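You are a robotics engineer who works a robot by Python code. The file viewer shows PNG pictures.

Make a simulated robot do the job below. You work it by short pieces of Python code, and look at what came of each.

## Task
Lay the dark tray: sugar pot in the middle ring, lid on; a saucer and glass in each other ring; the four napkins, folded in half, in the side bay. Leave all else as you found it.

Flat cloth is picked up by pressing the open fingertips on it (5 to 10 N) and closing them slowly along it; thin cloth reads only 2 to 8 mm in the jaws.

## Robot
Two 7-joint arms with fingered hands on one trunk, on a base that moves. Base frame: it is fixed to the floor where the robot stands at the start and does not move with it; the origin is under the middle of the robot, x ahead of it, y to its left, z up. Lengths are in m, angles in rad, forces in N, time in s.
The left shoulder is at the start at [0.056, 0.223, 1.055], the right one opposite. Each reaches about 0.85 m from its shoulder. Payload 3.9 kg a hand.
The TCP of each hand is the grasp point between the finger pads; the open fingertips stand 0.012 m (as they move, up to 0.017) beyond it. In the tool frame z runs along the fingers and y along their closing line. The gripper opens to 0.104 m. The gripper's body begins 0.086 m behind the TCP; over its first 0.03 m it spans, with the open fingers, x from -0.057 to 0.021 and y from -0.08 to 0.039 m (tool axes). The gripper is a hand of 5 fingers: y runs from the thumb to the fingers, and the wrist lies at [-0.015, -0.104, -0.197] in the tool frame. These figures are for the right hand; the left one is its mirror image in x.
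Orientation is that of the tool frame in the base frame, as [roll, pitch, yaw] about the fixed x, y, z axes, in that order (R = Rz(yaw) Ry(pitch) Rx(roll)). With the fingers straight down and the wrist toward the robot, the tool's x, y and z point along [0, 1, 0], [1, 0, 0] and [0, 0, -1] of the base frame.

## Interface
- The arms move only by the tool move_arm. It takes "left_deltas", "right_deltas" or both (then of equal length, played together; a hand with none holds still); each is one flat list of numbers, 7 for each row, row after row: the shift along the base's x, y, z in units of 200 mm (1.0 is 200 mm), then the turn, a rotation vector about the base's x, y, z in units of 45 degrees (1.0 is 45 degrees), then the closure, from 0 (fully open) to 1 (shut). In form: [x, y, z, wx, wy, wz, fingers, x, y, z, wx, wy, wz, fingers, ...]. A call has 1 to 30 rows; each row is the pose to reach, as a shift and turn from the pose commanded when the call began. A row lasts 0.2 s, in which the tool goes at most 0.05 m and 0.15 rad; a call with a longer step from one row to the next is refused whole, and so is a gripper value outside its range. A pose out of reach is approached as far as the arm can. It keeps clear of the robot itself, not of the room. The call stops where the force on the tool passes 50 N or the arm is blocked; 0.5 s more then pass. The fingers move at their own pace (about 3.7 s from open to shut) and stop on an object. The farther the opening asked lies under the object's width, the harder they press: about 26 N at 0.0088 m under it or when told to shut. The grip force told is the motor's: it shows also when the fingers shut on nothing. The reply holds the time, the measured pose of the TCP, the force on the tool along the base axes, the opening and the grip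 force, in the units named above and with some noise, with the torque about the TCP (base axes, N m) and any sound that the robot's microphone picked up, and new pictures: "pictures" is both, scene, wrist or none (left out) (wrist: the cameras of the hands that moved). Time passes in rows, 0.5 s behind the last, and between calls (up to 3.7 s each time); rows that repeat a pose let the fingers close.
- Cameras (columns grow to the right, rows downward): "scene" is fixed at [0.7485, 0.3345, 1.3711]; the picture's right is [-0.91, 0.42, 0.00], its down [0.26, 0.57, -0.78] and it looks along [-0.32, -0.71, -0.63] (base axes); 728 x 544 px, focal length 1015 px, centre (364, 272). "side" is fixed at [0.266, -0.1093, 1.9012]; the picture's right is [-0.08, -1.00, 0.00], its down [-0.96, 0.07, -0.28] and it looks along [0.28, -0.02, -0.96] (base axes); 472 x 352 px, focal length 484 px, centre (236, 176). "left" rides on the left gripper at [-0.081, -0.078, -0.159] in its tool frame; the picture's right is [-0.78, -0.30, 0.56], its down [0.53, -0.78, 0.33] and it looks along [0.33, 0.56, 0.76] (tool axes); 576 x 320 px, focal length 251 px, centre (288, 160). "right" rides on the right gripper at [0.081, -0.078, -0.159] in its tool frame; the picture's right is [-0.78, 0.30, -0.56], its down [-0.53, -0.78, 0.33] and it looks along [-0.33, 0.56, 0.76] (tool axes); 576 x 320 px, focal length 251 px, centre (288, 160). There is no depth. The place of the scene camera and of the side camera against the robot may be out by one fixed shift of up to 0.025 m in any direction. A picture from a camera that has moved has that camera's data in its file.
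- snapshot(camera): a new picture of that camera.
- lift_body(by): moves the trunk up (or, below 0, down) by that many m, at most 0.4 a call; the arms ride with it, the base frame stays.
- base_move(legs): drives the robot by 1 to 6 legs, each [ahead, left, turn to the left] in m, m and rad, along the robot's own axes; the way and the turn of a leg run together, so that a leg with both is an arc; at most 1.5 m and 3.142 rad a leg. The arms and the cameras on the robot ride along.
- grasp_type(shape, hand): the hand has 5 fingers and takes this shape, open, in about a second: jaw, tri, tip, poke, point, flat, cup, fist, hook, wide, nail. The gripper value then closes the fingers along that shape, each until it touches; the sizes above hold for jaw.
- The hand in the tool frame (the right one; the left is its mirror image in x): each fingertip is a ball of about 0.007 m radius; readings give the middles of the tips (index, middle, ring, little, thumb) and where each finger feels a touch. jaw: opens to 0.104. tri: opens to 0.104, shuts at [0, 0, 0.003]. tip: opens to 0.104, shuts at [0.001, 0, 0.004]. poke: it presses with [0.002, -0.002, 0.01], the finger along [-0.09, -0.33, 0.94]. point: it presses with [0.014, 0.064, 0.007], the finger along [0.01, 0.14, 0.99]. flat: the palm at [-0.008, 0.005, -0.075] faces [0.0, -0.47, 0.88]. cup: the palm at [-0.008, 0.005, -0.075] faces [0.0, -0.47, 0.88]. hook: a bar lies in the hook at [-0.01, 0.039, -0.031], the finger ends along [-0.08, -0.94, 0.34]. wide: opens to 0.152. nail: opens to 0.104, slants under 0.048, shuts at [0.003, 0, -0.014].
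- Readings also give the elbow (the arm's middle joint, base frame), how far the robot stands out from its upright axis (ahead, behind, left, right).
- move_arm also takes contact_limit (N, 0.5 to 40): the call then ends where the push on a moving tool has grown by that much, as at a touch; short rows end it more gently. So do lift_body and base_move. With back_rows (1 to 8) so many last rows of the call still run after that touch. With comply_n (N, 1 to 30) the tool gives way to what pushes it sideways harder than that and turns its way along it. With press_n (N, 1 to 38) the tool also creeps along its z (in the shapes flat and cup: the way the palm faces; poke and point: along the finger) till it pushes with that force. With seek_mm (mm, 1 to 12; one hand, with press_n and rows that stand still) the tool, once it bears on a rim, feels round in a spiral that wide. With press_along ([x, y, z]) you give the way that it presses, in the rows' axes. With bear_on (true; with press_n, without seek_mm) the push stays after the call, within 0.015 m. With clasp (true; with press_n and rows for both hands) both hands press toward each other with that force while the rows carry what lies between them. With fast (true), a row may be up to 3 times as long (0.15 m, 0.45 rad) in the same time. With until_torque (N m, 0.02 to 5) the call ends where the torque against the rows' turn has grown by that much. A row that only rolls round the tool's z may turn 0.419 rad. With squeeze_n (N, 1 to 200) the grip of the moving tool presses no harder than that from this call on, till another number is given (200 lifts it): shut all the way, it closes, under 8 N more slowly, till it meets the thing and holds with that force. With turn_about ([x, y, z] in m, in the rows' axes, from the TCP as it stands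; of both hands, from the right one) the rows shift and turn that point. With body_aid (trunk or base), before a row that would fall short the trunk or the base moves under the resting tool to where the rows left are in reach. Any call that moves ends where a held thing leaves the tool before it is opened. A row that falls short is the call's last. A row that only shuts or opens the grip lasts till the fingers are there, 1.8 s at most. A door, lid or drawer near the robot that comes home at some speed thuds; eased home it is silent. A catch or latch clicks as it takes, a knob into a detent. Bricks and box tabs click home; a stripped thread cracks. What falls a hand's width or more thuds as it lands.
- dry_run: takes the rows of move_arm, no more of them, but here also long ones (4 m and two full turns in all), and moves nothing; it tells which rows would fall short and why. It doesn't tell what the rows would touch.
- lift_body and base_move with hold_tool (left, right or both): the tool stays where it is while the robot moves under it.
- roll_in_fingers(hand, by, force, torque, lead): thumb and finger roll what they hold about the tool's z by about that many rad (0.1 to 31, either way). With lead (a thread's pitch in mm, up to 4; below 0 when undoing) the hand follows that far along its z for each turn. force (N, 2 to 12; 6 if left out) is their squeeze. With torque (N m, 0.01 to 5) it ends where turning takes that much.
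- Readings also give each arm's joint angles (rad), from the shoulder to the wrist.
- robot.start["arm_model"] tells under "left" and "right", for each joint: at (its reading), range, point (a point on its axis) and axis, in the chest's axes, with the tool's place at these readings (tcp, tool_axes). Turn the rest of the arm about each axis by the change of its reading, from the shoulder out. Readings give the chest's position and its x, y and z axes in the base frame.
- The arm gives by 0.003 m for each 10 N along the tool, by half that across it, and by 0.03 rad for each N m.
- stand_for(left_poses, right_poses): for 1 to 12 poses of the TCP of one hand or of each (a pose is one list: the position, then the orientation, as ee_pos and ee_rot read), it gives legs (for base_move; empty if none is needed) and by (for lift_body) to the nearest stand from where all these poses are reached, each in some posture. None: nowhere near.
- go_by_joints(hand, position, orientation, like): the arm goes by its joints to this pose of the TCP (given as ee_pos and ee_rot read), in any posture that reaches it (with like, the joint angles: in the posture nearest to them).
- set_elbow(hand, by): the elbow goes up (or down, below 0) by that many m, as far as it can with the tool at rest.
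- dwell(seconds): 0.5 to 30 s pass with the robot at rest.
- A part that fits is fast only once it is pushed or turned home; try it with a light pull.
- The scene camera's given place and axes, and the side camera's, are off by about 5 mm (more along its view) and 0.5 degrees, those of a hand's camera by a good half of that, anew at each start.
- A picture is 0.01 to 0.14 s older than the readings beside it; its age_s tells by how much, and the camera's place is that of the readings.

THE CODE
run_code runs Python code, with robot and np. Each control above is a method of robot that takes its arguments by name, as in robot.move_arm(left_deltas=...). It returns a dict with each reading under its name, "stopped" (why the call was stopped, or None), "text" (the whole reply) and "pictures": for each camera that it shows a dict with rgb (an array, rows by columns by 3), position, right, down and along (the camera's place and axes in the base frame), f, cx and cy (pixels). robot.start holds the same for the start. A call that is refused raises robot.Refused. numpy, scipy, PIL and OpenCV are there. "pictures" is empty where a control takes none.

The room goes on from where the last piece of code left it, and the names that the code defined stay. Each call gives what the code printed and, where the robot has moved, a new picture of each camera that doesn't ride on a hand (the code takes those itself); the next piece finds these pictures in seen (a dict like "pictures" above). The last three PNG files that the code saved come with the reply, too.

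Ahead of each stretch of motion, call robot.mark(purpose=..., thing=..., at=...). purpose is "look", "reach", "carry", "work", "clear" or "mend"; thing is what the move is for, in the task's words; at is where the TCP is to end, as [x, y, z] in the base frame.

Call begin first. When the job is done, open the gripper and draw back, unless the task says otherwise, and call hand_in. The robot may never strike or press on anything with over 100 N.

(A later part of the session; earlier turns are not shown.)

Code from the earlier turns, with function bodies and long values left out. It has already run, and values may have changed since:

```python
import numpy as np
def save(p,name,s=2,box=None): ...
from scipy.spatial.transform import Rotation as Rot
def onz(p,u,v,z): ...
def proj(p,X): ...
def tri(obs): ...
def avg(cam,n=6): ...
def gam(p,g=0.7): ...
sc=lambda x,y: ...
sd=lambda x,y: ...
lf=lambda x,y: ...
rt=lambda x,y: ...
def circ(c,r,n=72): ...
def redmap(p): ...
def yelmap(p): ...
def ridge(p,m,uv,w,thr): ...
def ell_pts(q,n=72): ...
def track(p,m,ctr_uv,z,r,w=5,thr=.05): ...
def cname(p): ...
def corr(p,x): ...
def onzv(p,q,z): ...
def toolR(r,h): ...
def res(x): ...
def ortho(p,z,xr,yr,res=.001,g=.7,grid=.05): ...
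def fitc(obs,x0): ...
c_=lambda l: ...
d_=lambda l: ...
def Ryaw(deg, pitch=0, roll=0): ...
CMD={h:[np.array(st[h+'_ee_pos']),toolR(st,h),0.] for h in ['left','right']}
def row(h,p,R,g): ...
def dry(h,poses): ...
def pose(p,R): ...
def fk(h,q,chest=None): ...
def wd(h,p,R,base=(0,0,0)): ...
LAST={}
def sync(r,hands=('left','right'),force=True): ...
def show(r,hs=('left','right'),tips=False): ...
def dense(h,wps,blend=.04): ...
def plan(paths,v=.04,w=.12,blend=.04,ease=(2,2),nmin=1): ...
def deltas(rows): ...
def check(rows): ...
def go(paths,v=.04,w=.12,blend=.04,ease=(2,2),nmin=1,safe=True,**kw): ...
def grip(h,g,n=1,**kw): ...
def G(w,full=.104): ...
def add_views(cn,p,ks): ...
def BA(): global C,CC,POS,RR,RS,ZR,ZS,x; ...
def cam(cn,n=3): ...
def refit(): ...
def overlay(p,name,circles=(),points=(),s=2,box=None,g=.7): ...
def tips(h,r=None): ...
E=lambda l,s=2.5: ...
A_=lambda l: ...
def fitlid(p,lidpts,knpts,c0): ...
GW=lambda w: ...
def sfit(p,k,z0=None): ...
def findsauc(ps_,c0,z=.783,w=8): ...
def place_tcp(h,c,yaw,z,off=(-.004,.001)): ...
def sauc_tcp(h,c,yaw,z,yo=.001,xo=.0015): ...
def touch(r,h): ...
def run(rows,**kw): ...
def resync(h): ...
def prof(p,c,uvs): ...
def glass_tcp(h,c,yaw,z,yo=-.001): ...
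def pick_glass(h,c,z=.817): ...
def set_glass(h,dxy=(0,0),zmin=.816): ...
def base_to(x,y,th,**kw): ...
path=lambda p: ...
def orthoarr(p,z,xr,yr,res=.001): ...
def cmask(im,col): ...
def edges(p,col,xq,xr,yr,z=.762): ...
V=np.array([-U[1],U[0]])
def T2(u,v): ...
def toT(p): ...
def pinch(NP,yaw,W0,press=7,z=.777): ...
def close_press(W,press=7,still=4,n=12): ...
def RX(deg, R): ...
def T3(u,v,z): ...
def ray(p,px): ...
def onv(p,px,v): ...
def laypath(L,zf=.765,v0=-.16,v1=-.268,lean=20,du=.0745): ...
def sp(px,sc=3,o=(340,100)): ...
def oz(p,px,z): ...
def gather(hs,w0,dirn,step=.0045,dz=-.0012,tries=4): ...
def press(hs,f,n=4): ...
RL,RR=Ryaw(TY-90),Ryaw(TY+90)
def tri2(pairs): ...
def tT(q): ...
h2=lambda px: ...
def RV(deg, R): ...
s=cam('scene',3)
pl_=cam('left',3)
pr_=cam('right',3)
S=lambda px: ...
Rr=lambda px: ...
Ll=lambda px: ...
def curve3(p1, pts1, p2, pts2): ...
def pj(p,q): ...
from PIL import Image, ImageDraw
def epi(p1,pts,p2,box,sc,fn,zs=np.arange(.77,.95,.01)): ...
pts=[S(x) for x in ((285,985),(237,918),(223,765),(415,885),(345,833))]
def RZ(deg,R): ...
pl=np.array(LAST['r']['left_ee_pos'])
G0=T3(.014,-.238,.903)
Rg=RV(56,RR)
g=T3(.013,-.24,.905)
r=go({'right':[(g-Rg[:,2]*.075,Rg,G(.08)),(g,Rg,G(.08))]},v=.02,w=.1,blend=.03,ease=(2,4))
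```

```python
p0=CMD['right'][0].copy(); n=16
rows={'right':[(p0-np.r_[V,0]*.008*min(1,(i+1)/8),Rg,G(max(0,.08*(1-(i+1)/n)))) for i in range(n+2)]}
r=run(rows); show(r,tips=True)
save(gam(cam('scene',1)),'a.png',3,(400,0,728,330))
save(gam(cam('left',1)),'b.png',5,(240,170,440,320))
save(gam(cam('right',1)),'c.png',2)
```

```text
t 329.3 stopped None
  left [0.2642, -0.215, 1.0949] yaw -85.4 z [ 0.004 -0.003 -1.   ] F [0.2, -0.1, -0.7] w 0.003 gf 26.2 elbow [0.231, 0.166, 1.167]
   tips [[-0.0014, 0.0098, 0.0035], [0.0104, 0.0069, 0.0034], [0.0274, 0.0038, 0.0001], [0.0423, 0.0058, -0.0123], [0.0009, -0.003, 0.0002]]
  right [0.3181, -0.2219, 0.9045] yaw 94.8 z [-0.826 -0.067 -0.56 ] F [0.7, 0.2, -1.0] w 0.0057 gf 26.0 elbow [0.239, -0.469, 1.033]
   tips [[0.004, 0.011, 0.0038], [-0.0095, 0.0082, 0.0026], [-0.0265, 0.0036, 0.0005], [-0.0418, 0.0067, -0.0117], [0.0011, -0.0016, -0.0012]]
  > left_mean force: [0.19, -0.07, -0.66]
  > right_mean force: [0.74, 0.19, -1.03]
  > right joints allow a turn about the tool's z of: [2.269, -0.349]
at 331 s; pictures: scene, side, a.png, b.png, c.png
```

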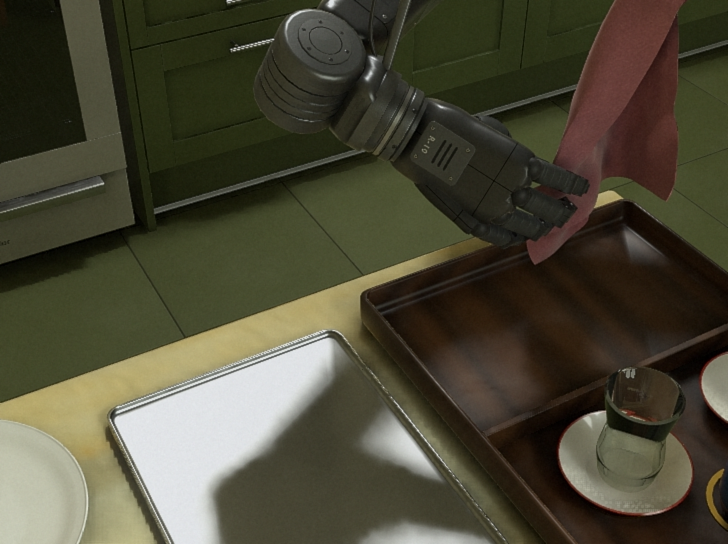

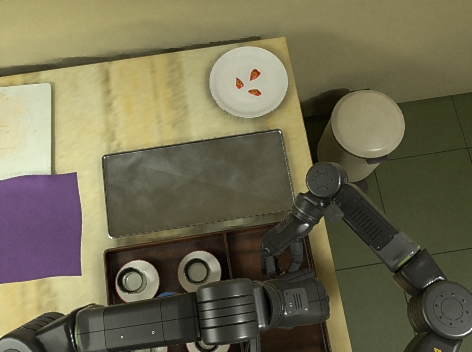

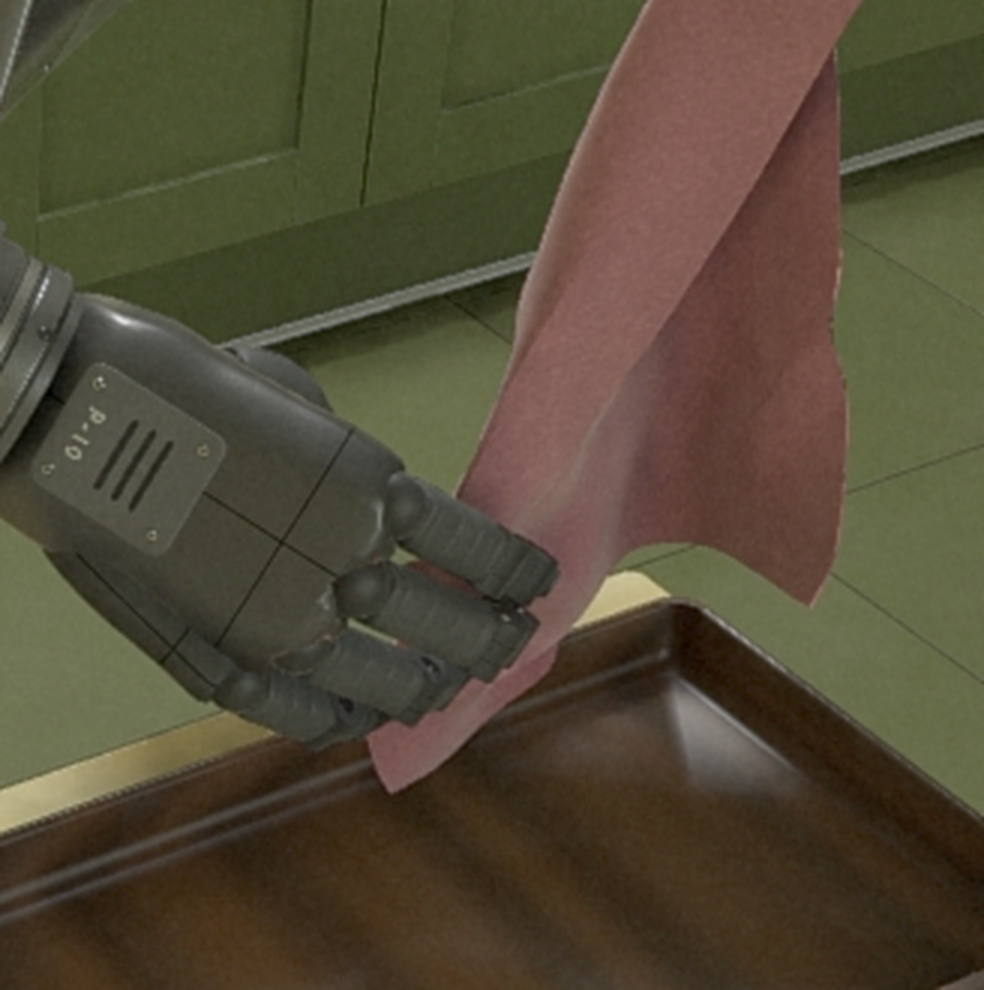

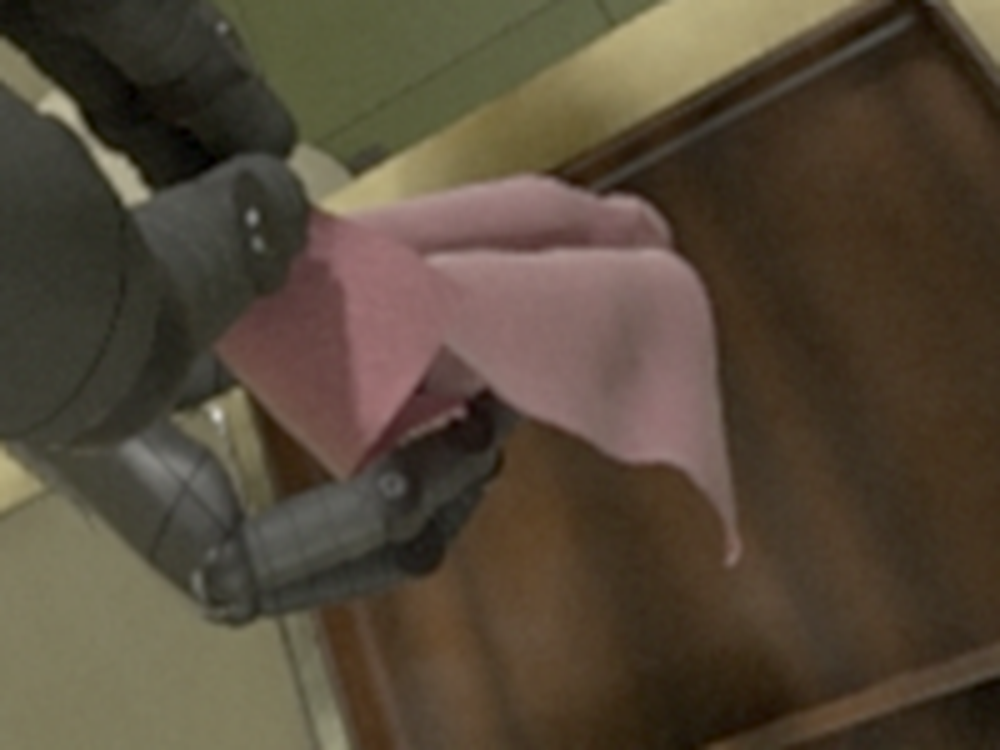

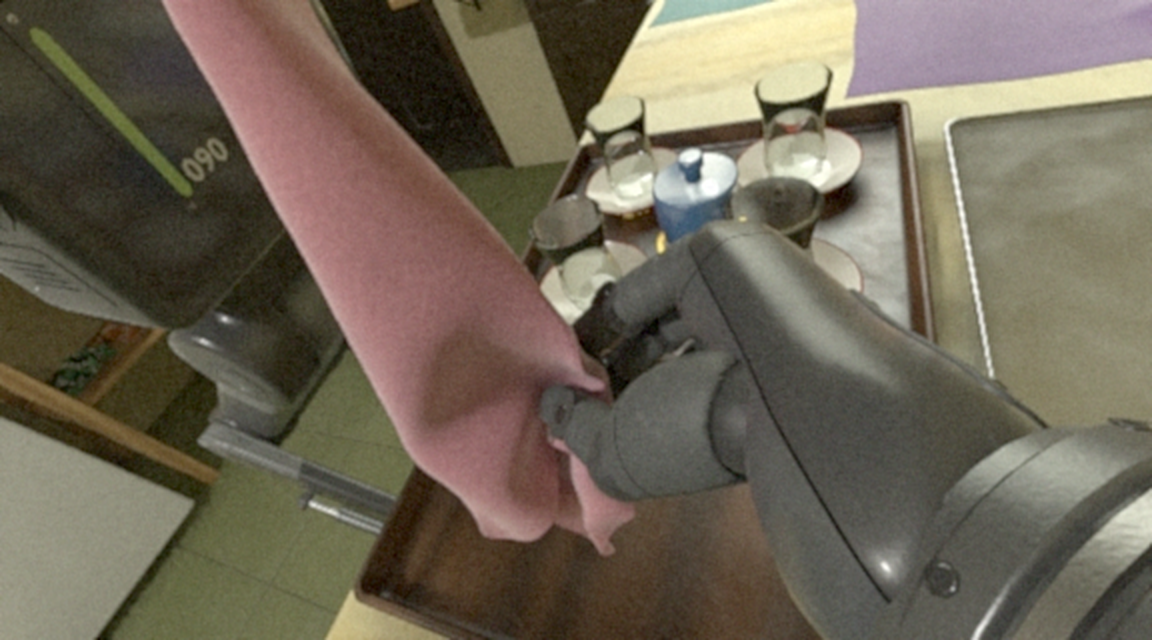

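```python
resync('left'); resync('right')
a=tT(CMD['left'][0]); b=tT(CMD['right'][0]); m0=(a+b)/2; d=b-a; L0=np.linalg.norm(d); th0=np.arctan2(d[2],d[0]); print(L0,np.degrees(th0))
m1=np.array([0,-.24,1.02]); n=16; rows={'left':[],'right':[]}
for i in range(n):
    f=(1-np.cos(np.pi*(i+1)/n))/2; th=th0*(1-f); L=L0-.004*np.sin(np.pi*f)-.001*f; m=m0+(m1-m0)*f
    dd=np.array([L*np.cos(th),d[1]*(1-f),L*np.sin(th)])/2
    rows['left'].append((T3(*(m-dd)),RL,1)); rows['right'].append((T3(*(m+dd)),RV(56*(1-f),RR),1))
print(check(rows))
robot.mark(purpose='mend',thing='pink napkin',at=rows['right'][-1][0].tolist())
r=run(rows); show(r)
save(gam(cam('scene',1)),'a.png',2.5,(330,0,728,430))
save(gam(cam('left',1)),'b.png',2)
save(gam(cam('right',1)),'c.png',2)
```

```text
0.19800406561482523 -74.38901146632034
(16, ['every row is in reach'])
t 334.7 stopped None
  left [0.2067, -0.2239, 1.0199] yaw -85.9 z [ 0.002 -0.001 -1.   ] F [0.1, -0.3, -0.5] w 0.003 gf 26.3 elbow [0.238, 0.175, 1.142]
  right [0.4025, -0.2091, 1.0206] yaw 94.5 z [-0.002 -0.006 -1.   ] F [0.0, -0.3, -0.8] w 0.0 gf 26.0 elbow [0.211, -0.5, 1.119]
  > left joints allow a turn about the tool's z of: [1.745, -1.745]
  > right joints allow a turn about the tool's z of: [4.014, -1.396]
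at 335 s; pictures: scene, side, a.png, b.png, c.png
```

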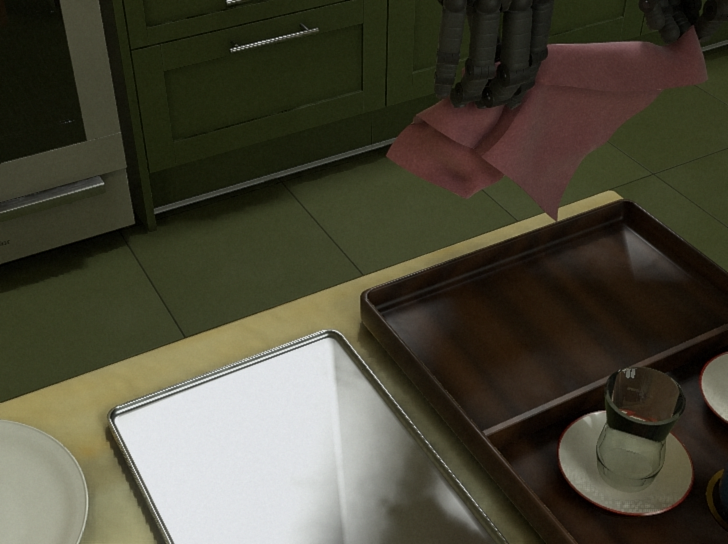

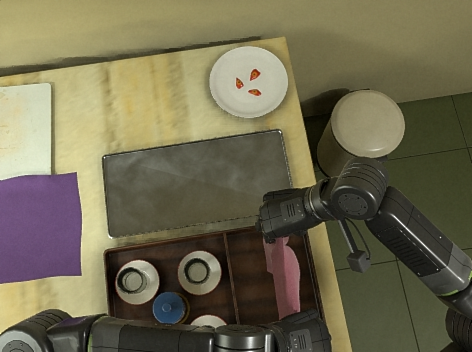

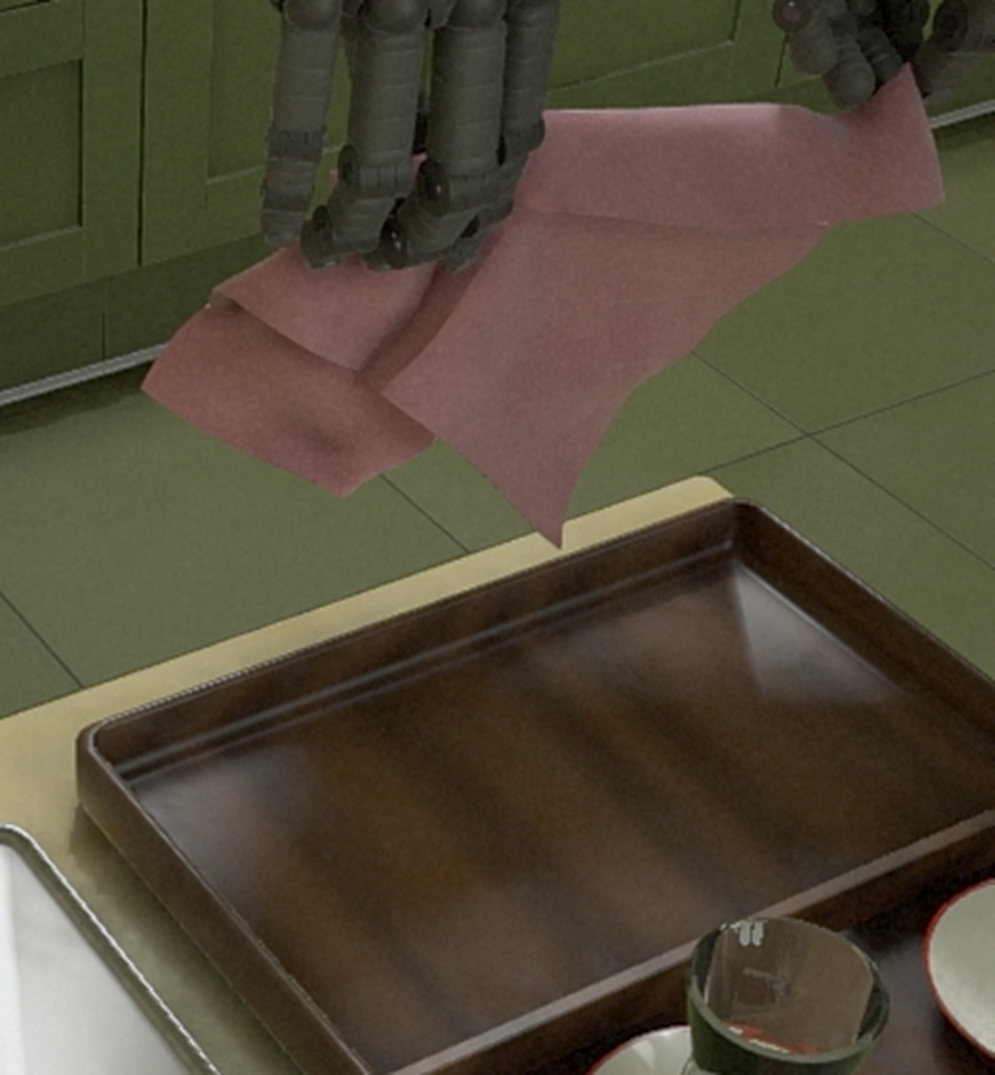

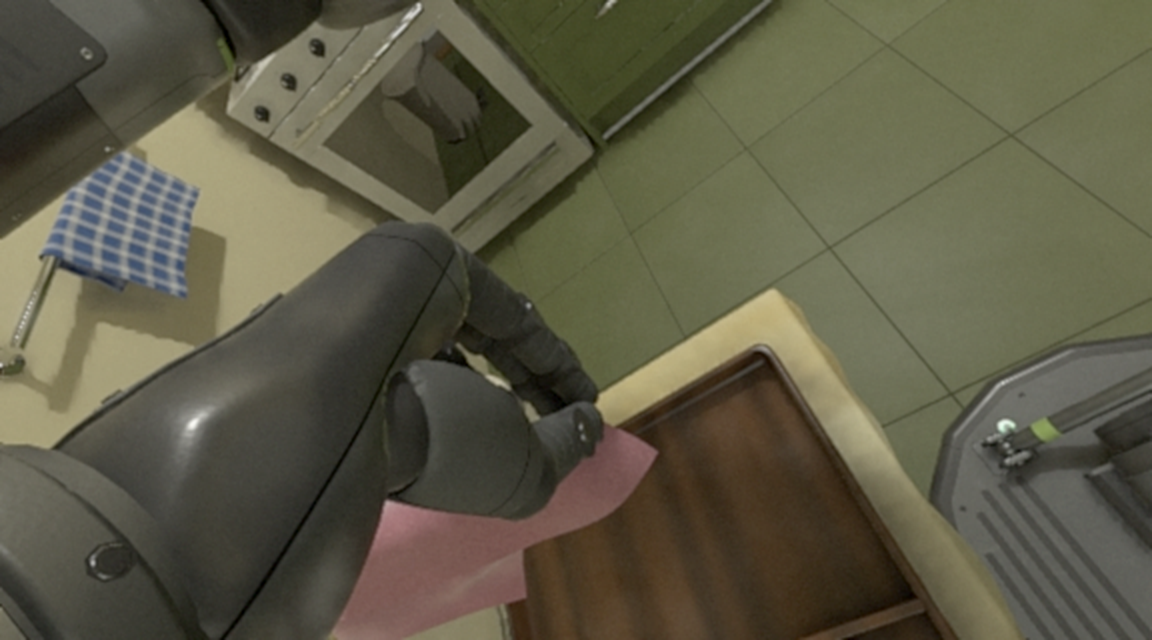

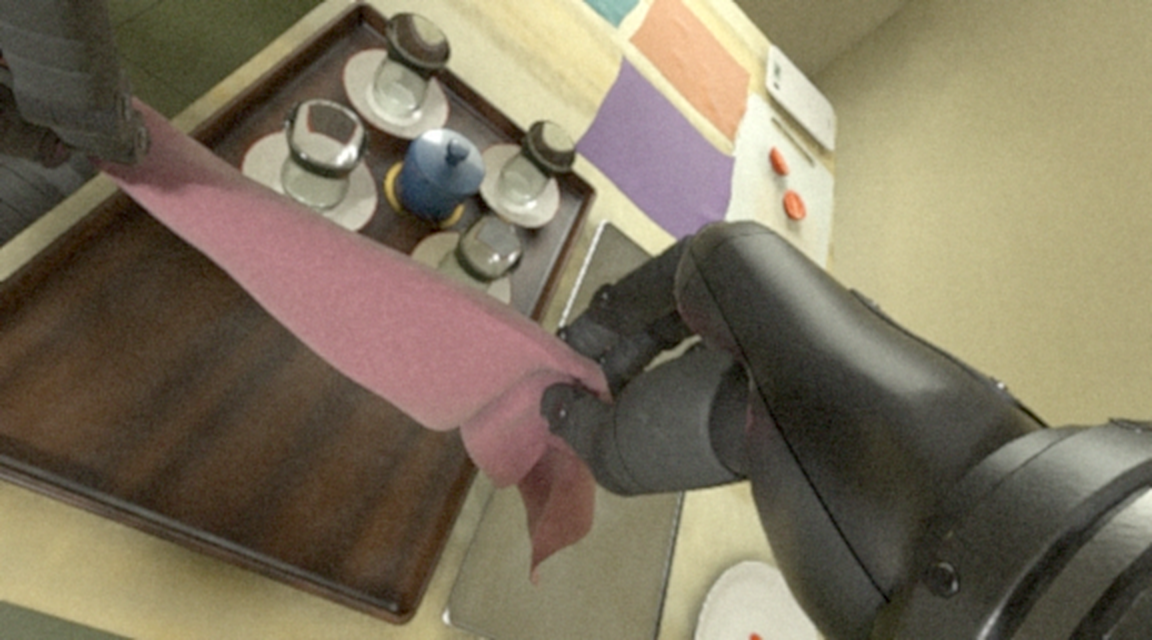

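```python
resync('left'); resync('right')
robot.mark(purpose='mend',thing='pink napkin',at=T3(.04,-.24,.95).tolist())
r=go({'left':[(T3(-.07,-.24,1.10),RL,1)],'right':[(T3(.05,-.24,.955),RV(35,RR),1)]},v=.02,w=.1,ease=(2,2)); show(r)
r=grip('right',G(.05),1)
P={'left':[(T3(-.07,-.24,1.10),RZ(-65,RL),1)],'right':[(T3(.13,-.23,.975),RZ(15,RV(35,RR)),G(.05))]}
rows=plan(P,v=.02,w=.09,ease=(3,4)); print(check(rows))
r=go(P,v=.02,w=.09,ease=(3,4)); show(r)
```

```text
t 337.6 stopped None
  left [0.234, -0.2226, 1.1007] yaw -85.4 z [ 0.002 -0.001 -1.   ] F [0.1, 0.0, -0.8] w 0.003 gf 26.2 elbow [0.227, 0.162, 1.178]
  right [0.3534, -0.2122, 0.9554] yaw 94.2 z [-0.572 -0.04  -0.819] F [0.4, 0.1, -1.2] w 0.0 gf 26.1 elbow [0.235, -0.476, 1.079]
  > left joints allow a turn about the tool's z of: [1.396, -1.92]
  > right joints allow a turn about the tool's z of: [2.269, -0.524]
(17, ['right hand would fall short: row 14, 15, 16, 17 (row 14: joint 5, 6 at its end (1 is at the shoulder); short by 0.005 m and 0.017 rad; no clear posture reaches the last pose from here; it does with the base 0.1 m ahead and 0.0 to the left; it does with the tool turned by [0.401, -0.244, -0.209] rad about the base axes; with body_aid the robot looks for a place from which the rows are in reach)'])
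Traceback (most recent call last):
  File "code112", line 7, in <module>
    r=go(P,v=.02,w=.09,ease=(3,4)); show(r)
  File "code10", line 69, in go
    if any('short' in l for l in t): raise RuntimeError(str(t))
                                     ^^^^^^^^^^^^^^^^^^^^^^^^^^
RuntimeError: ['right hand would fall short: row 14, 15, 16, 17 (row 14: joint 5, 6 at its end (1 is at the shoulder); short by 0.005 m and 0.017 rad; no clear posture reaches the last pose from here; it does with the base 0.1 m ahead and 0.0 to the left; it does with the tool turned by [0.401, -0.244, -0.209] rad about the base axes; with body_aid the robot looks for a place from which the rows are in reach)']
at 340 s; pictures: scene, side
```

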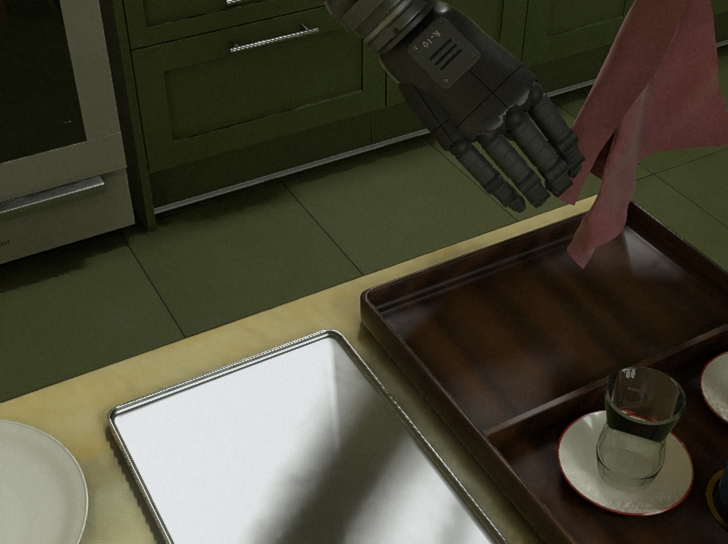

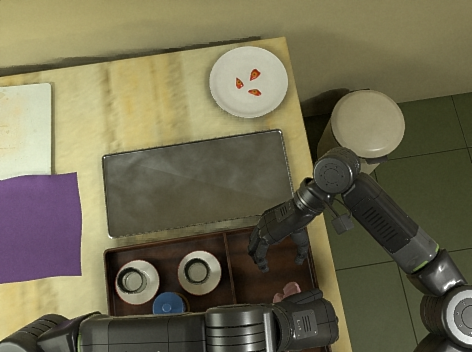

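```python
s=cam('scene',3); pl_=cam('left',3); pr_=cam('right',3)
save(gam(s),'a.png',3.5,(480,0,728,300))
save(gam(pl_),'b.png',7,(270,180,420,300))
save(gam(pr_),'c.png',3,(0,0,330,320))
```

```text
at 344 s; pictures: a.png, b.png, c.png
```

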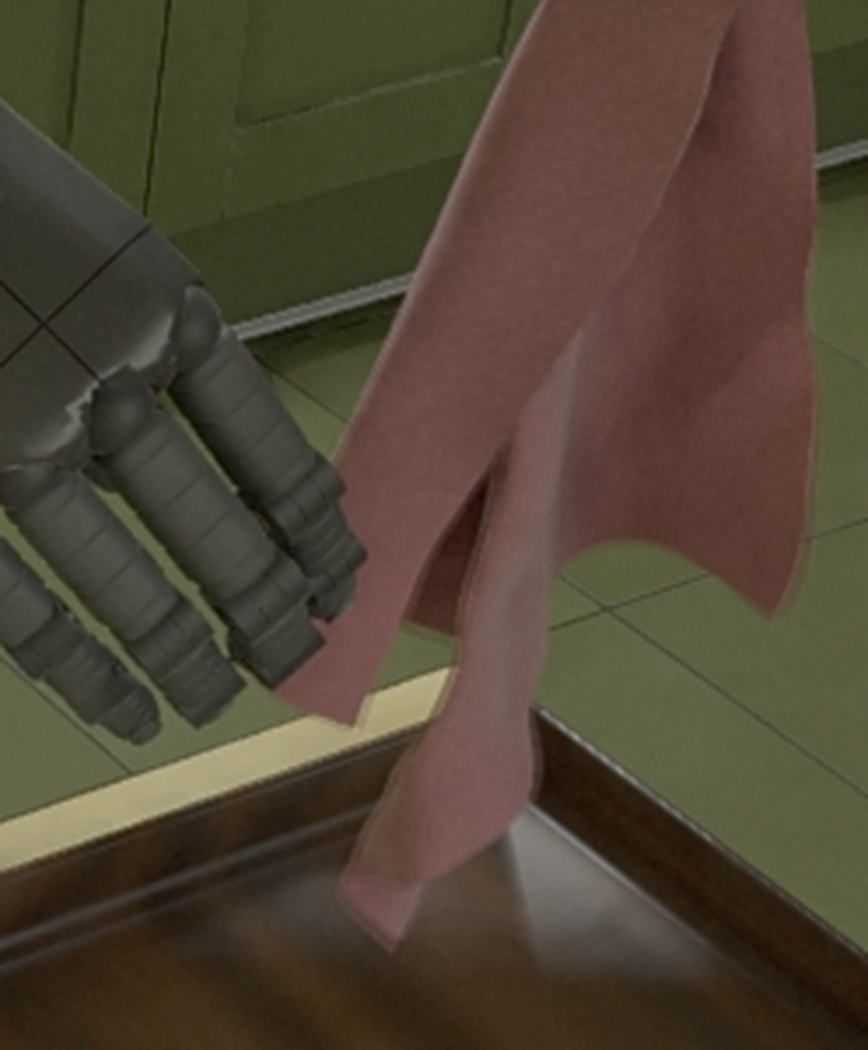

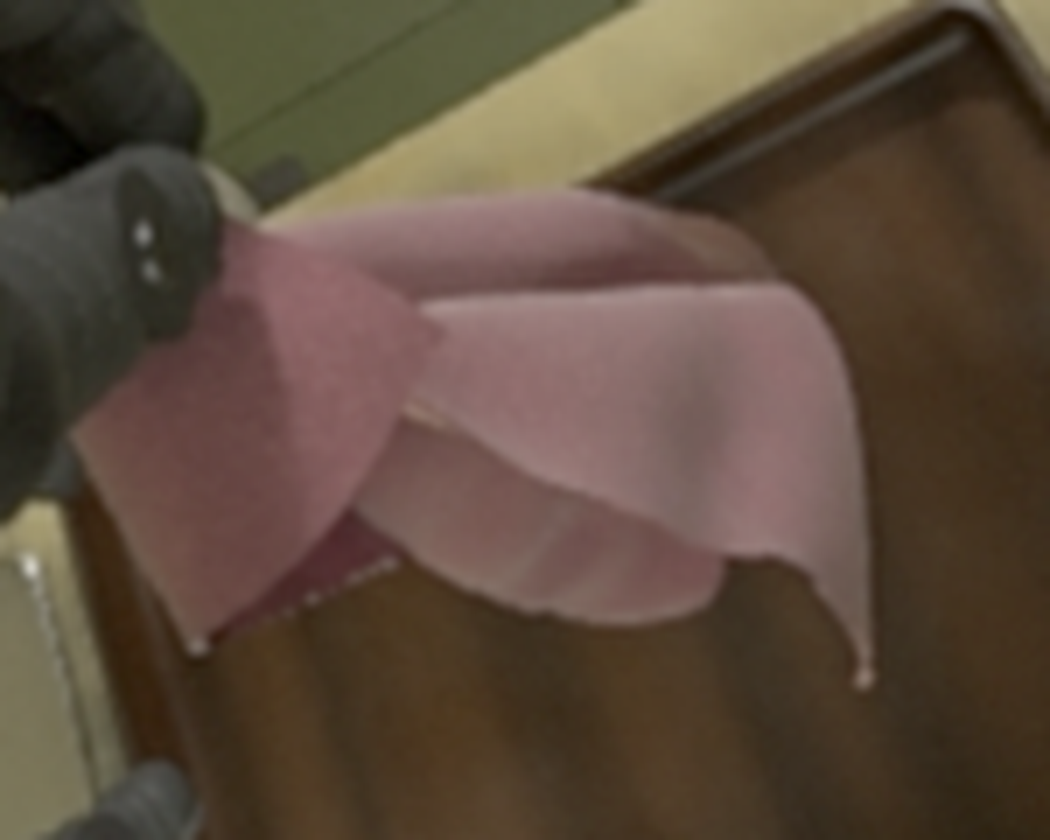

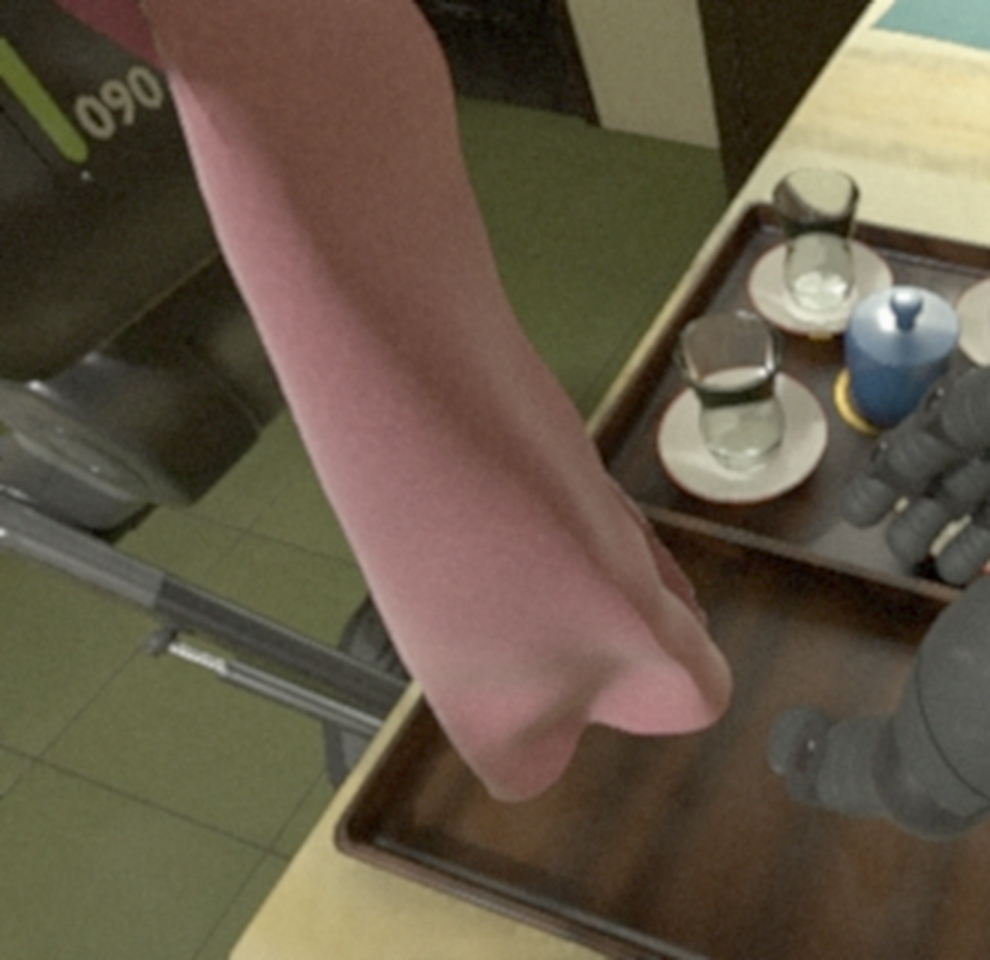

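```python
s=cam('scene',1); pl_=cam('left',1); pr_=cam('right',1)
A_=np.array(LAST['r']['left_ee_pos'])
def atdist(p,px,c,L):
    o,d=ray(p,px); d=d/np.linalg.norm(d); b=d@(o-c); D=b*b-((o-c)@(o-c)-L*L)
    return [tT(o+d*(-b+sg*np.sqrt(max(D,0)))) for sg in (-1,1)]
print(tT(A_))
print('B',atdist(s,S((355,725)),A_,.223)); print('C',atdist(s,S((393,950)),A_,.298)); print('D',atdist(s,S((772,615)),A_,.187))
print('fold',atdist(pr_,sp((728,700),3,(0,0)),A_,.2226)); print('lobe',atdist(pr_,sp((510,800),3,(0,0)),A_,.24))
save(gam(s),'a.png',3.5,(480,0,728,300))
save(gam(pr_),'c.png',3,(0,0,330,320))
save(gam(cam('side',2)),'b.png',7,(230,230,350,352))
```

```text
[-0.0704 -0.2405  1.1005]
B [array([ 0.0851, -0.1438,  0.9731]), array([-4.000e-04, -2.335e-01,  8.889e-01])]
C [array([ 0.1459, -0.0625,  0.9986]), array([-0.0321, -0.24  ,  0.805 ])]
D [array([ 0.0147, -0.1121,  0.9944]), array([-0.078 , -0.1884,  0.921 ])]
fold [array([ 0.0949, -0.3405,  1.2111]), array([ 0.0097, -0.2528,  0.8932])]
lobe [array([ 0.1173, -0.3258,  1.2234]), array([-0.0521, -0.2981,  0.8682])]
at 344 s; pictures: a.png, c.png, b.png
```

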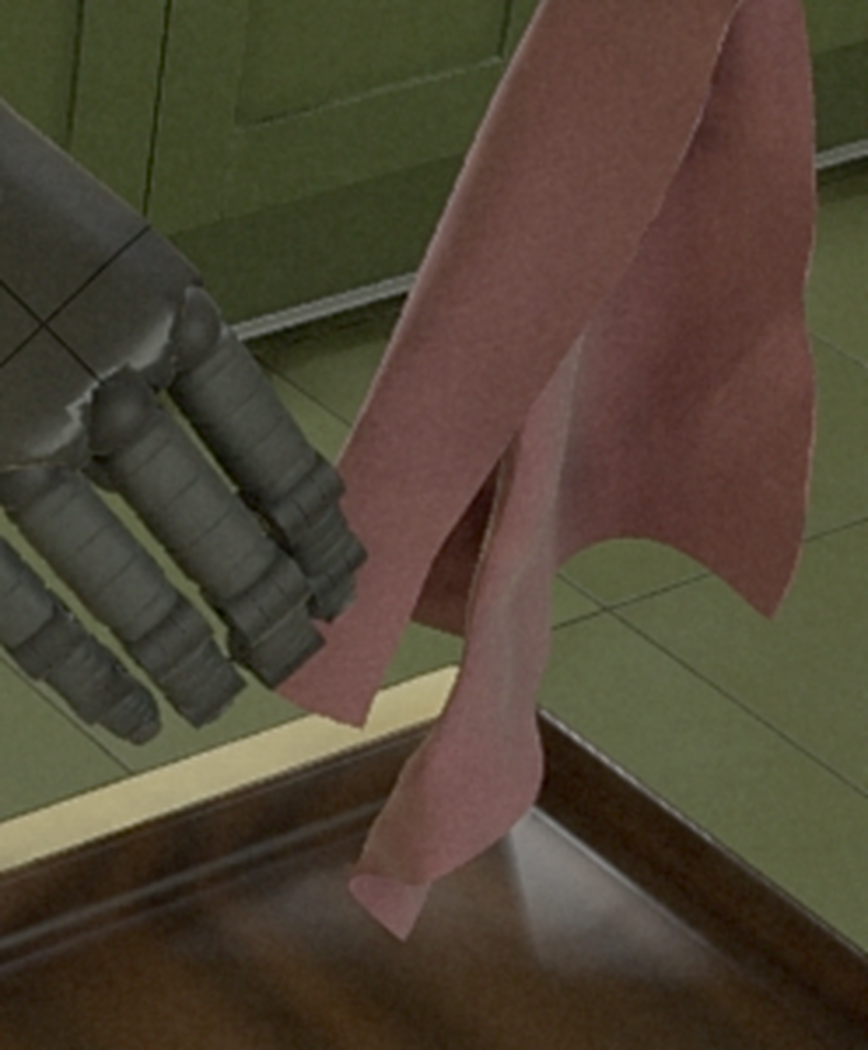

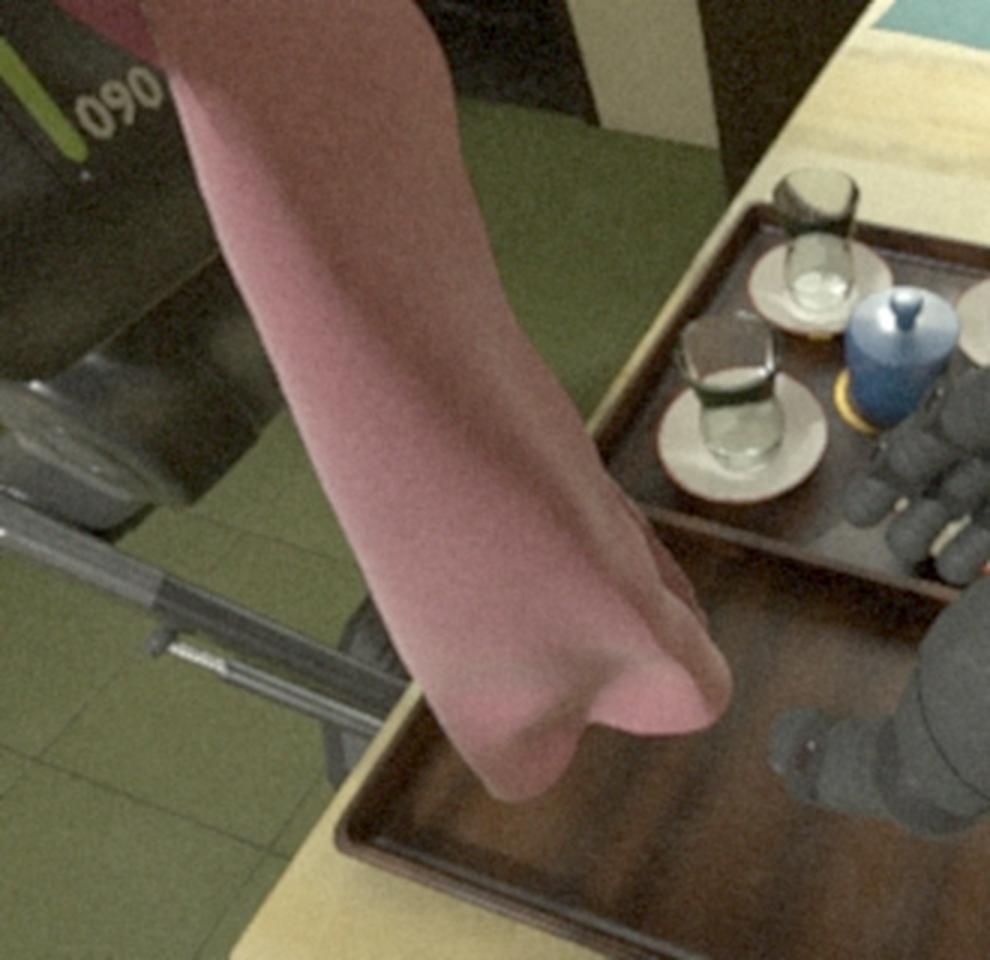

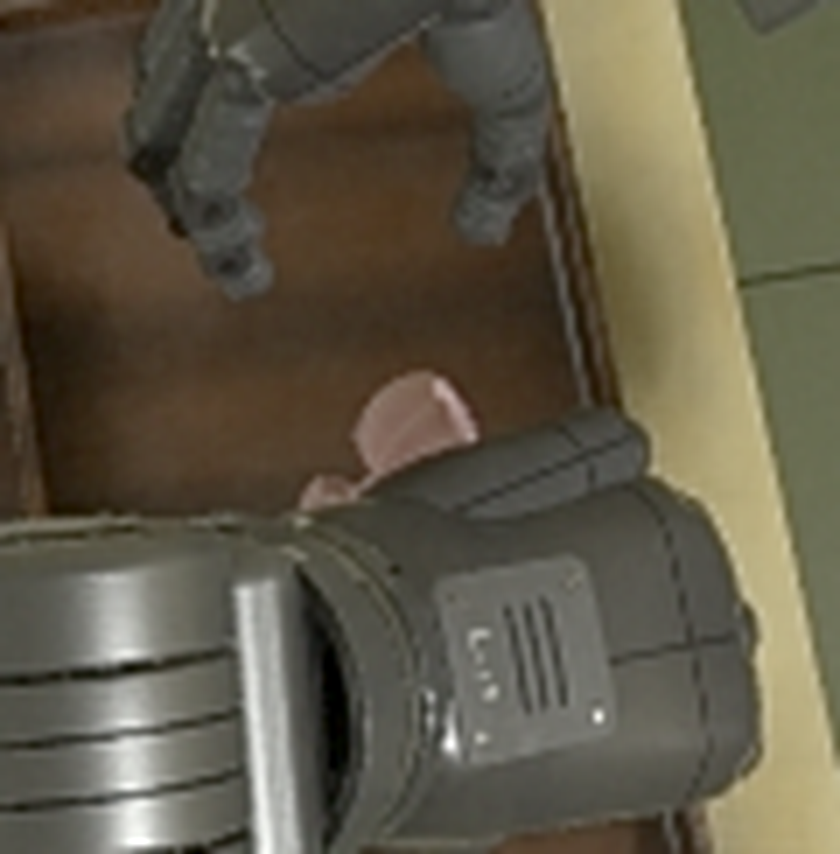

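```python
resync('left'); resync('right')
Rg=RZ(-12,RV(56,RR)); g=T3(-.001,-.252,.906)
robot.mark(purpose='mend',thing='pink napkin',at=g.tolist())
r=go({'right':[(g-Rg[:,2]*.045,Rg,G(.046)),(g,Rg,G(.046))]},v=.015,w=.09,blend=.02,ease=(2,4)); show(r)
save(gam(cam('scene',1)),'a.png',3.5,(480,0,728,300))
save(gam(cam('left',1)),'b.png',6,(250,170,420,310))
save(gam(cam('right',1)),'c.png',4,(150,80,400,320))
```

```text
t 346.7 stopped None
  left [0.2341, -0.2226, 1.1004] yaw -85.4 z [ 0.    -0.002 -1.   ] F [-0.1, -0.1, -0.8] w 0.003 gf 26.0 elbow [0.227, 0.163, 1.178]
  right [0.3047, -0.2282, 0.9055] yaw 82.9 z [-0.82   0.105 -0.562] F [0.6, 0.1, -0.7] w 0.0464 gf 0.0 elbow [0.206, -0.515, 1.035]
  > right joints allow a turn about the tool's z of: [2.793, -0.698]
at 347 s; pictures: scene, side, a.png, b.png, c.png
```

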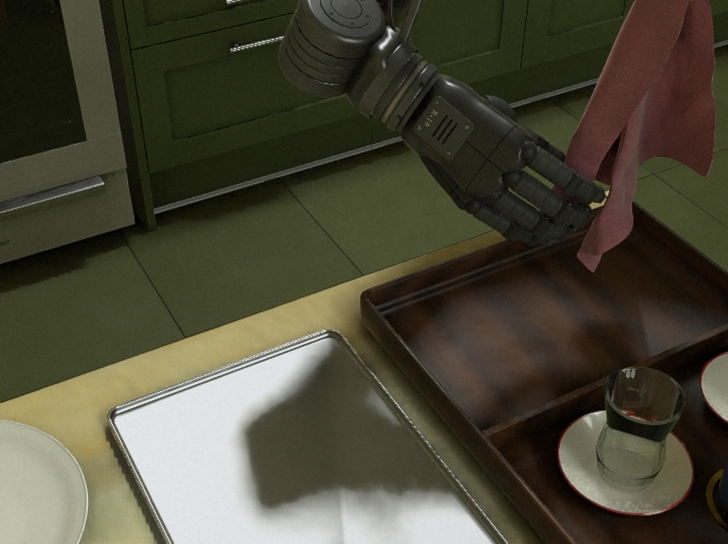

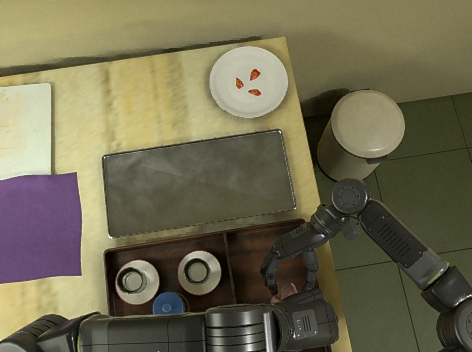

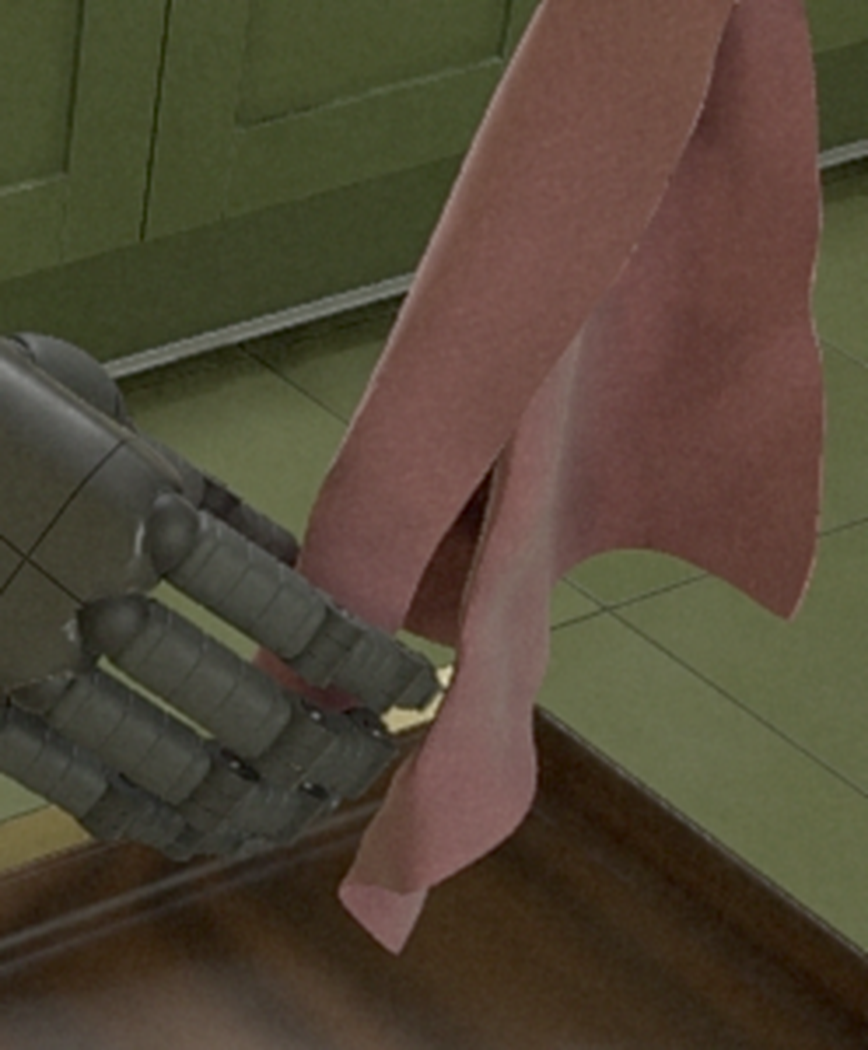

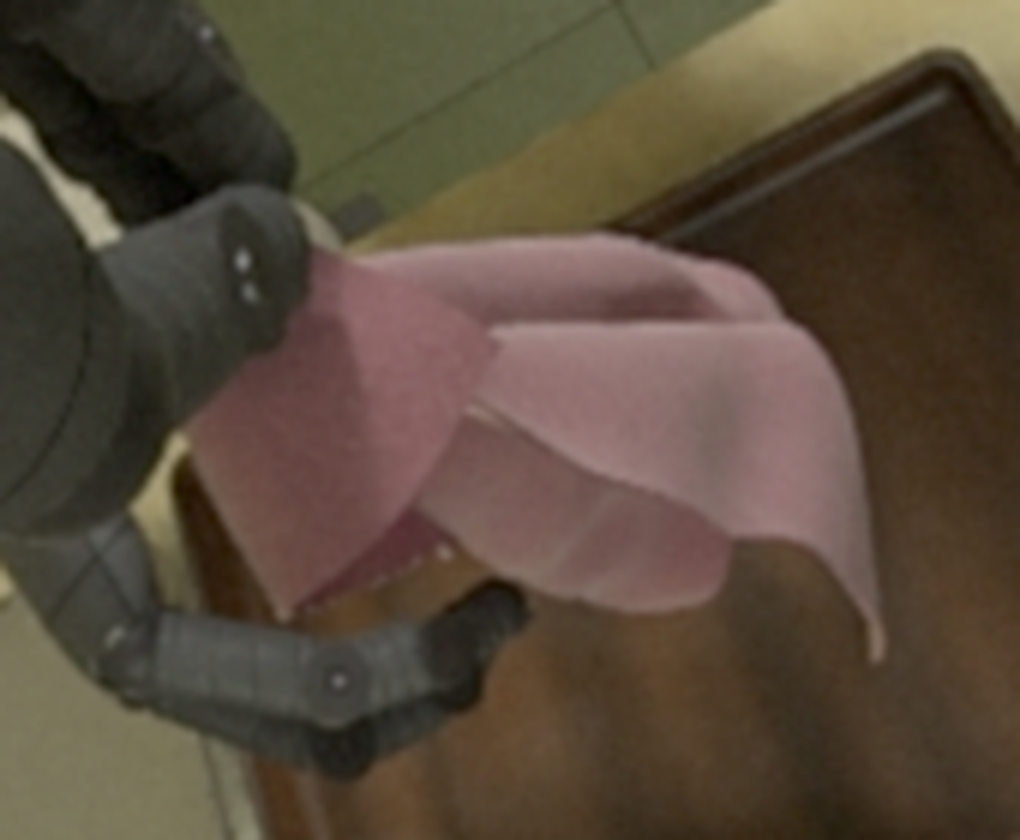

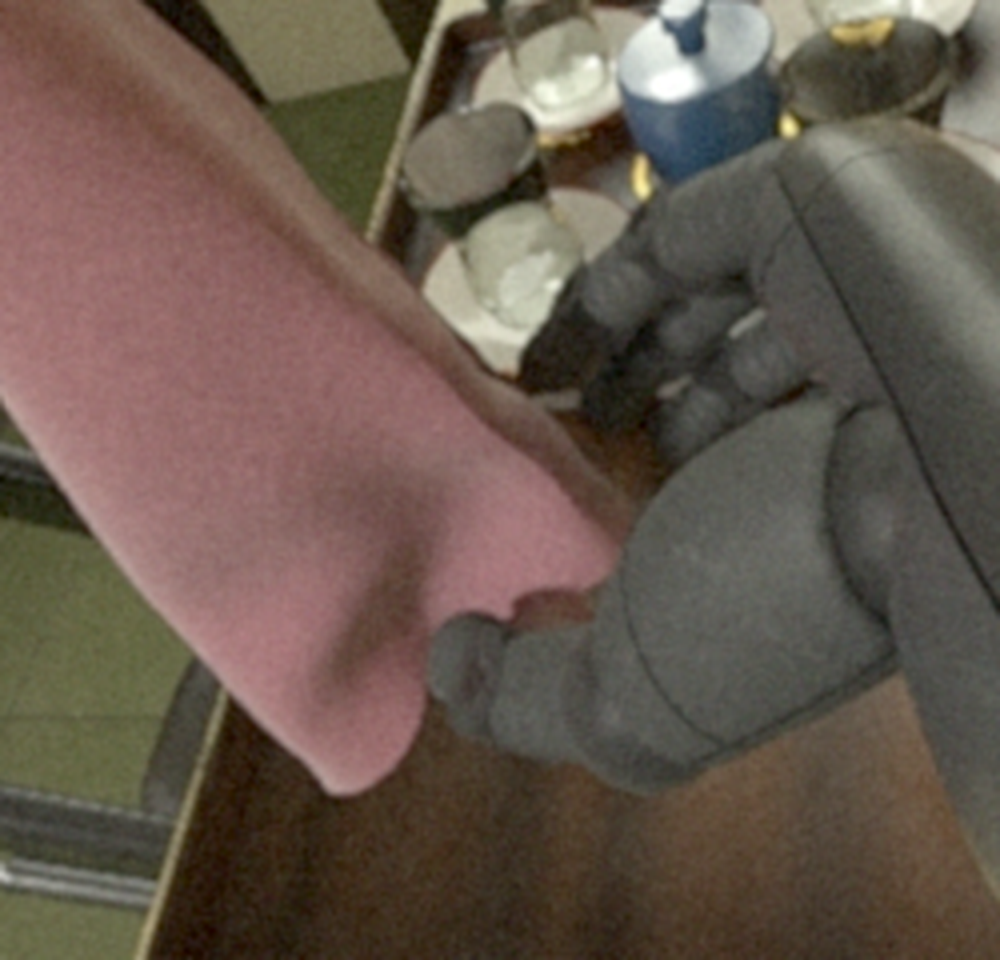

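```python
p0=CMD['right'][0].copy(); n=9
rows={'right':[(p0,Rg,G(max(0,.046*(1-(i+1)/n)))) for i in range(n+2)]}
r=run(rows); show(r,tips=True)
save(gam(cam('scene',1)),'a.png',3.5,(480,0,728,300))
save(gam(cam('left',1)),'b.png',6,(250,170,420,310))
save(gam(cam('right',1)),'c.png',4,(150,80,400,320))
```

```text
t 350.2 stopped None
  left [0.2341, -0.2226, 1.1004] yaw -85.4 z [ 0.002 -0.001 -1.   ] F [-0.1, 0.0, -0.9] w 0.003 gf 26.0 elbow [0.227, 0.163, 1.178]
   tips [[-0.0014, 0.0098, 0.0035], [0.0104, 0.0069, 0.0034], [0.0274, 0.0038, 0.0001], [0.0423, 0.0058, -0.0123], [0.0009, -0.003, 0.0002]]
  right [0.3048, -0.228, 0.9056] yaw 82.9 z [-0.82   0.105 -0.562] F [0.6, 0.0, -0.6] w 0.0053 gf 26.2 elbow [0.206, -0.515, 1.035]
   tips [[0.0074, 0.0111, 0.0039], [-0.0108, 0.0079, 0.0016], [-0.0268, 0.0062, 0.0014], [-0.0423, 0.0073, -0.0121], [0.0002, 0.0018, -0.0009]]
  > left_mean force: [-0.05, -0.03, -0.83]
  > right_mean force: [0.62, 0.08, -0.61]
  > right joints allow a turn about the tool's z of: [2.793, -0.698]
at 353 s; pictures: scene, side, a.png, b.png, c.png
```

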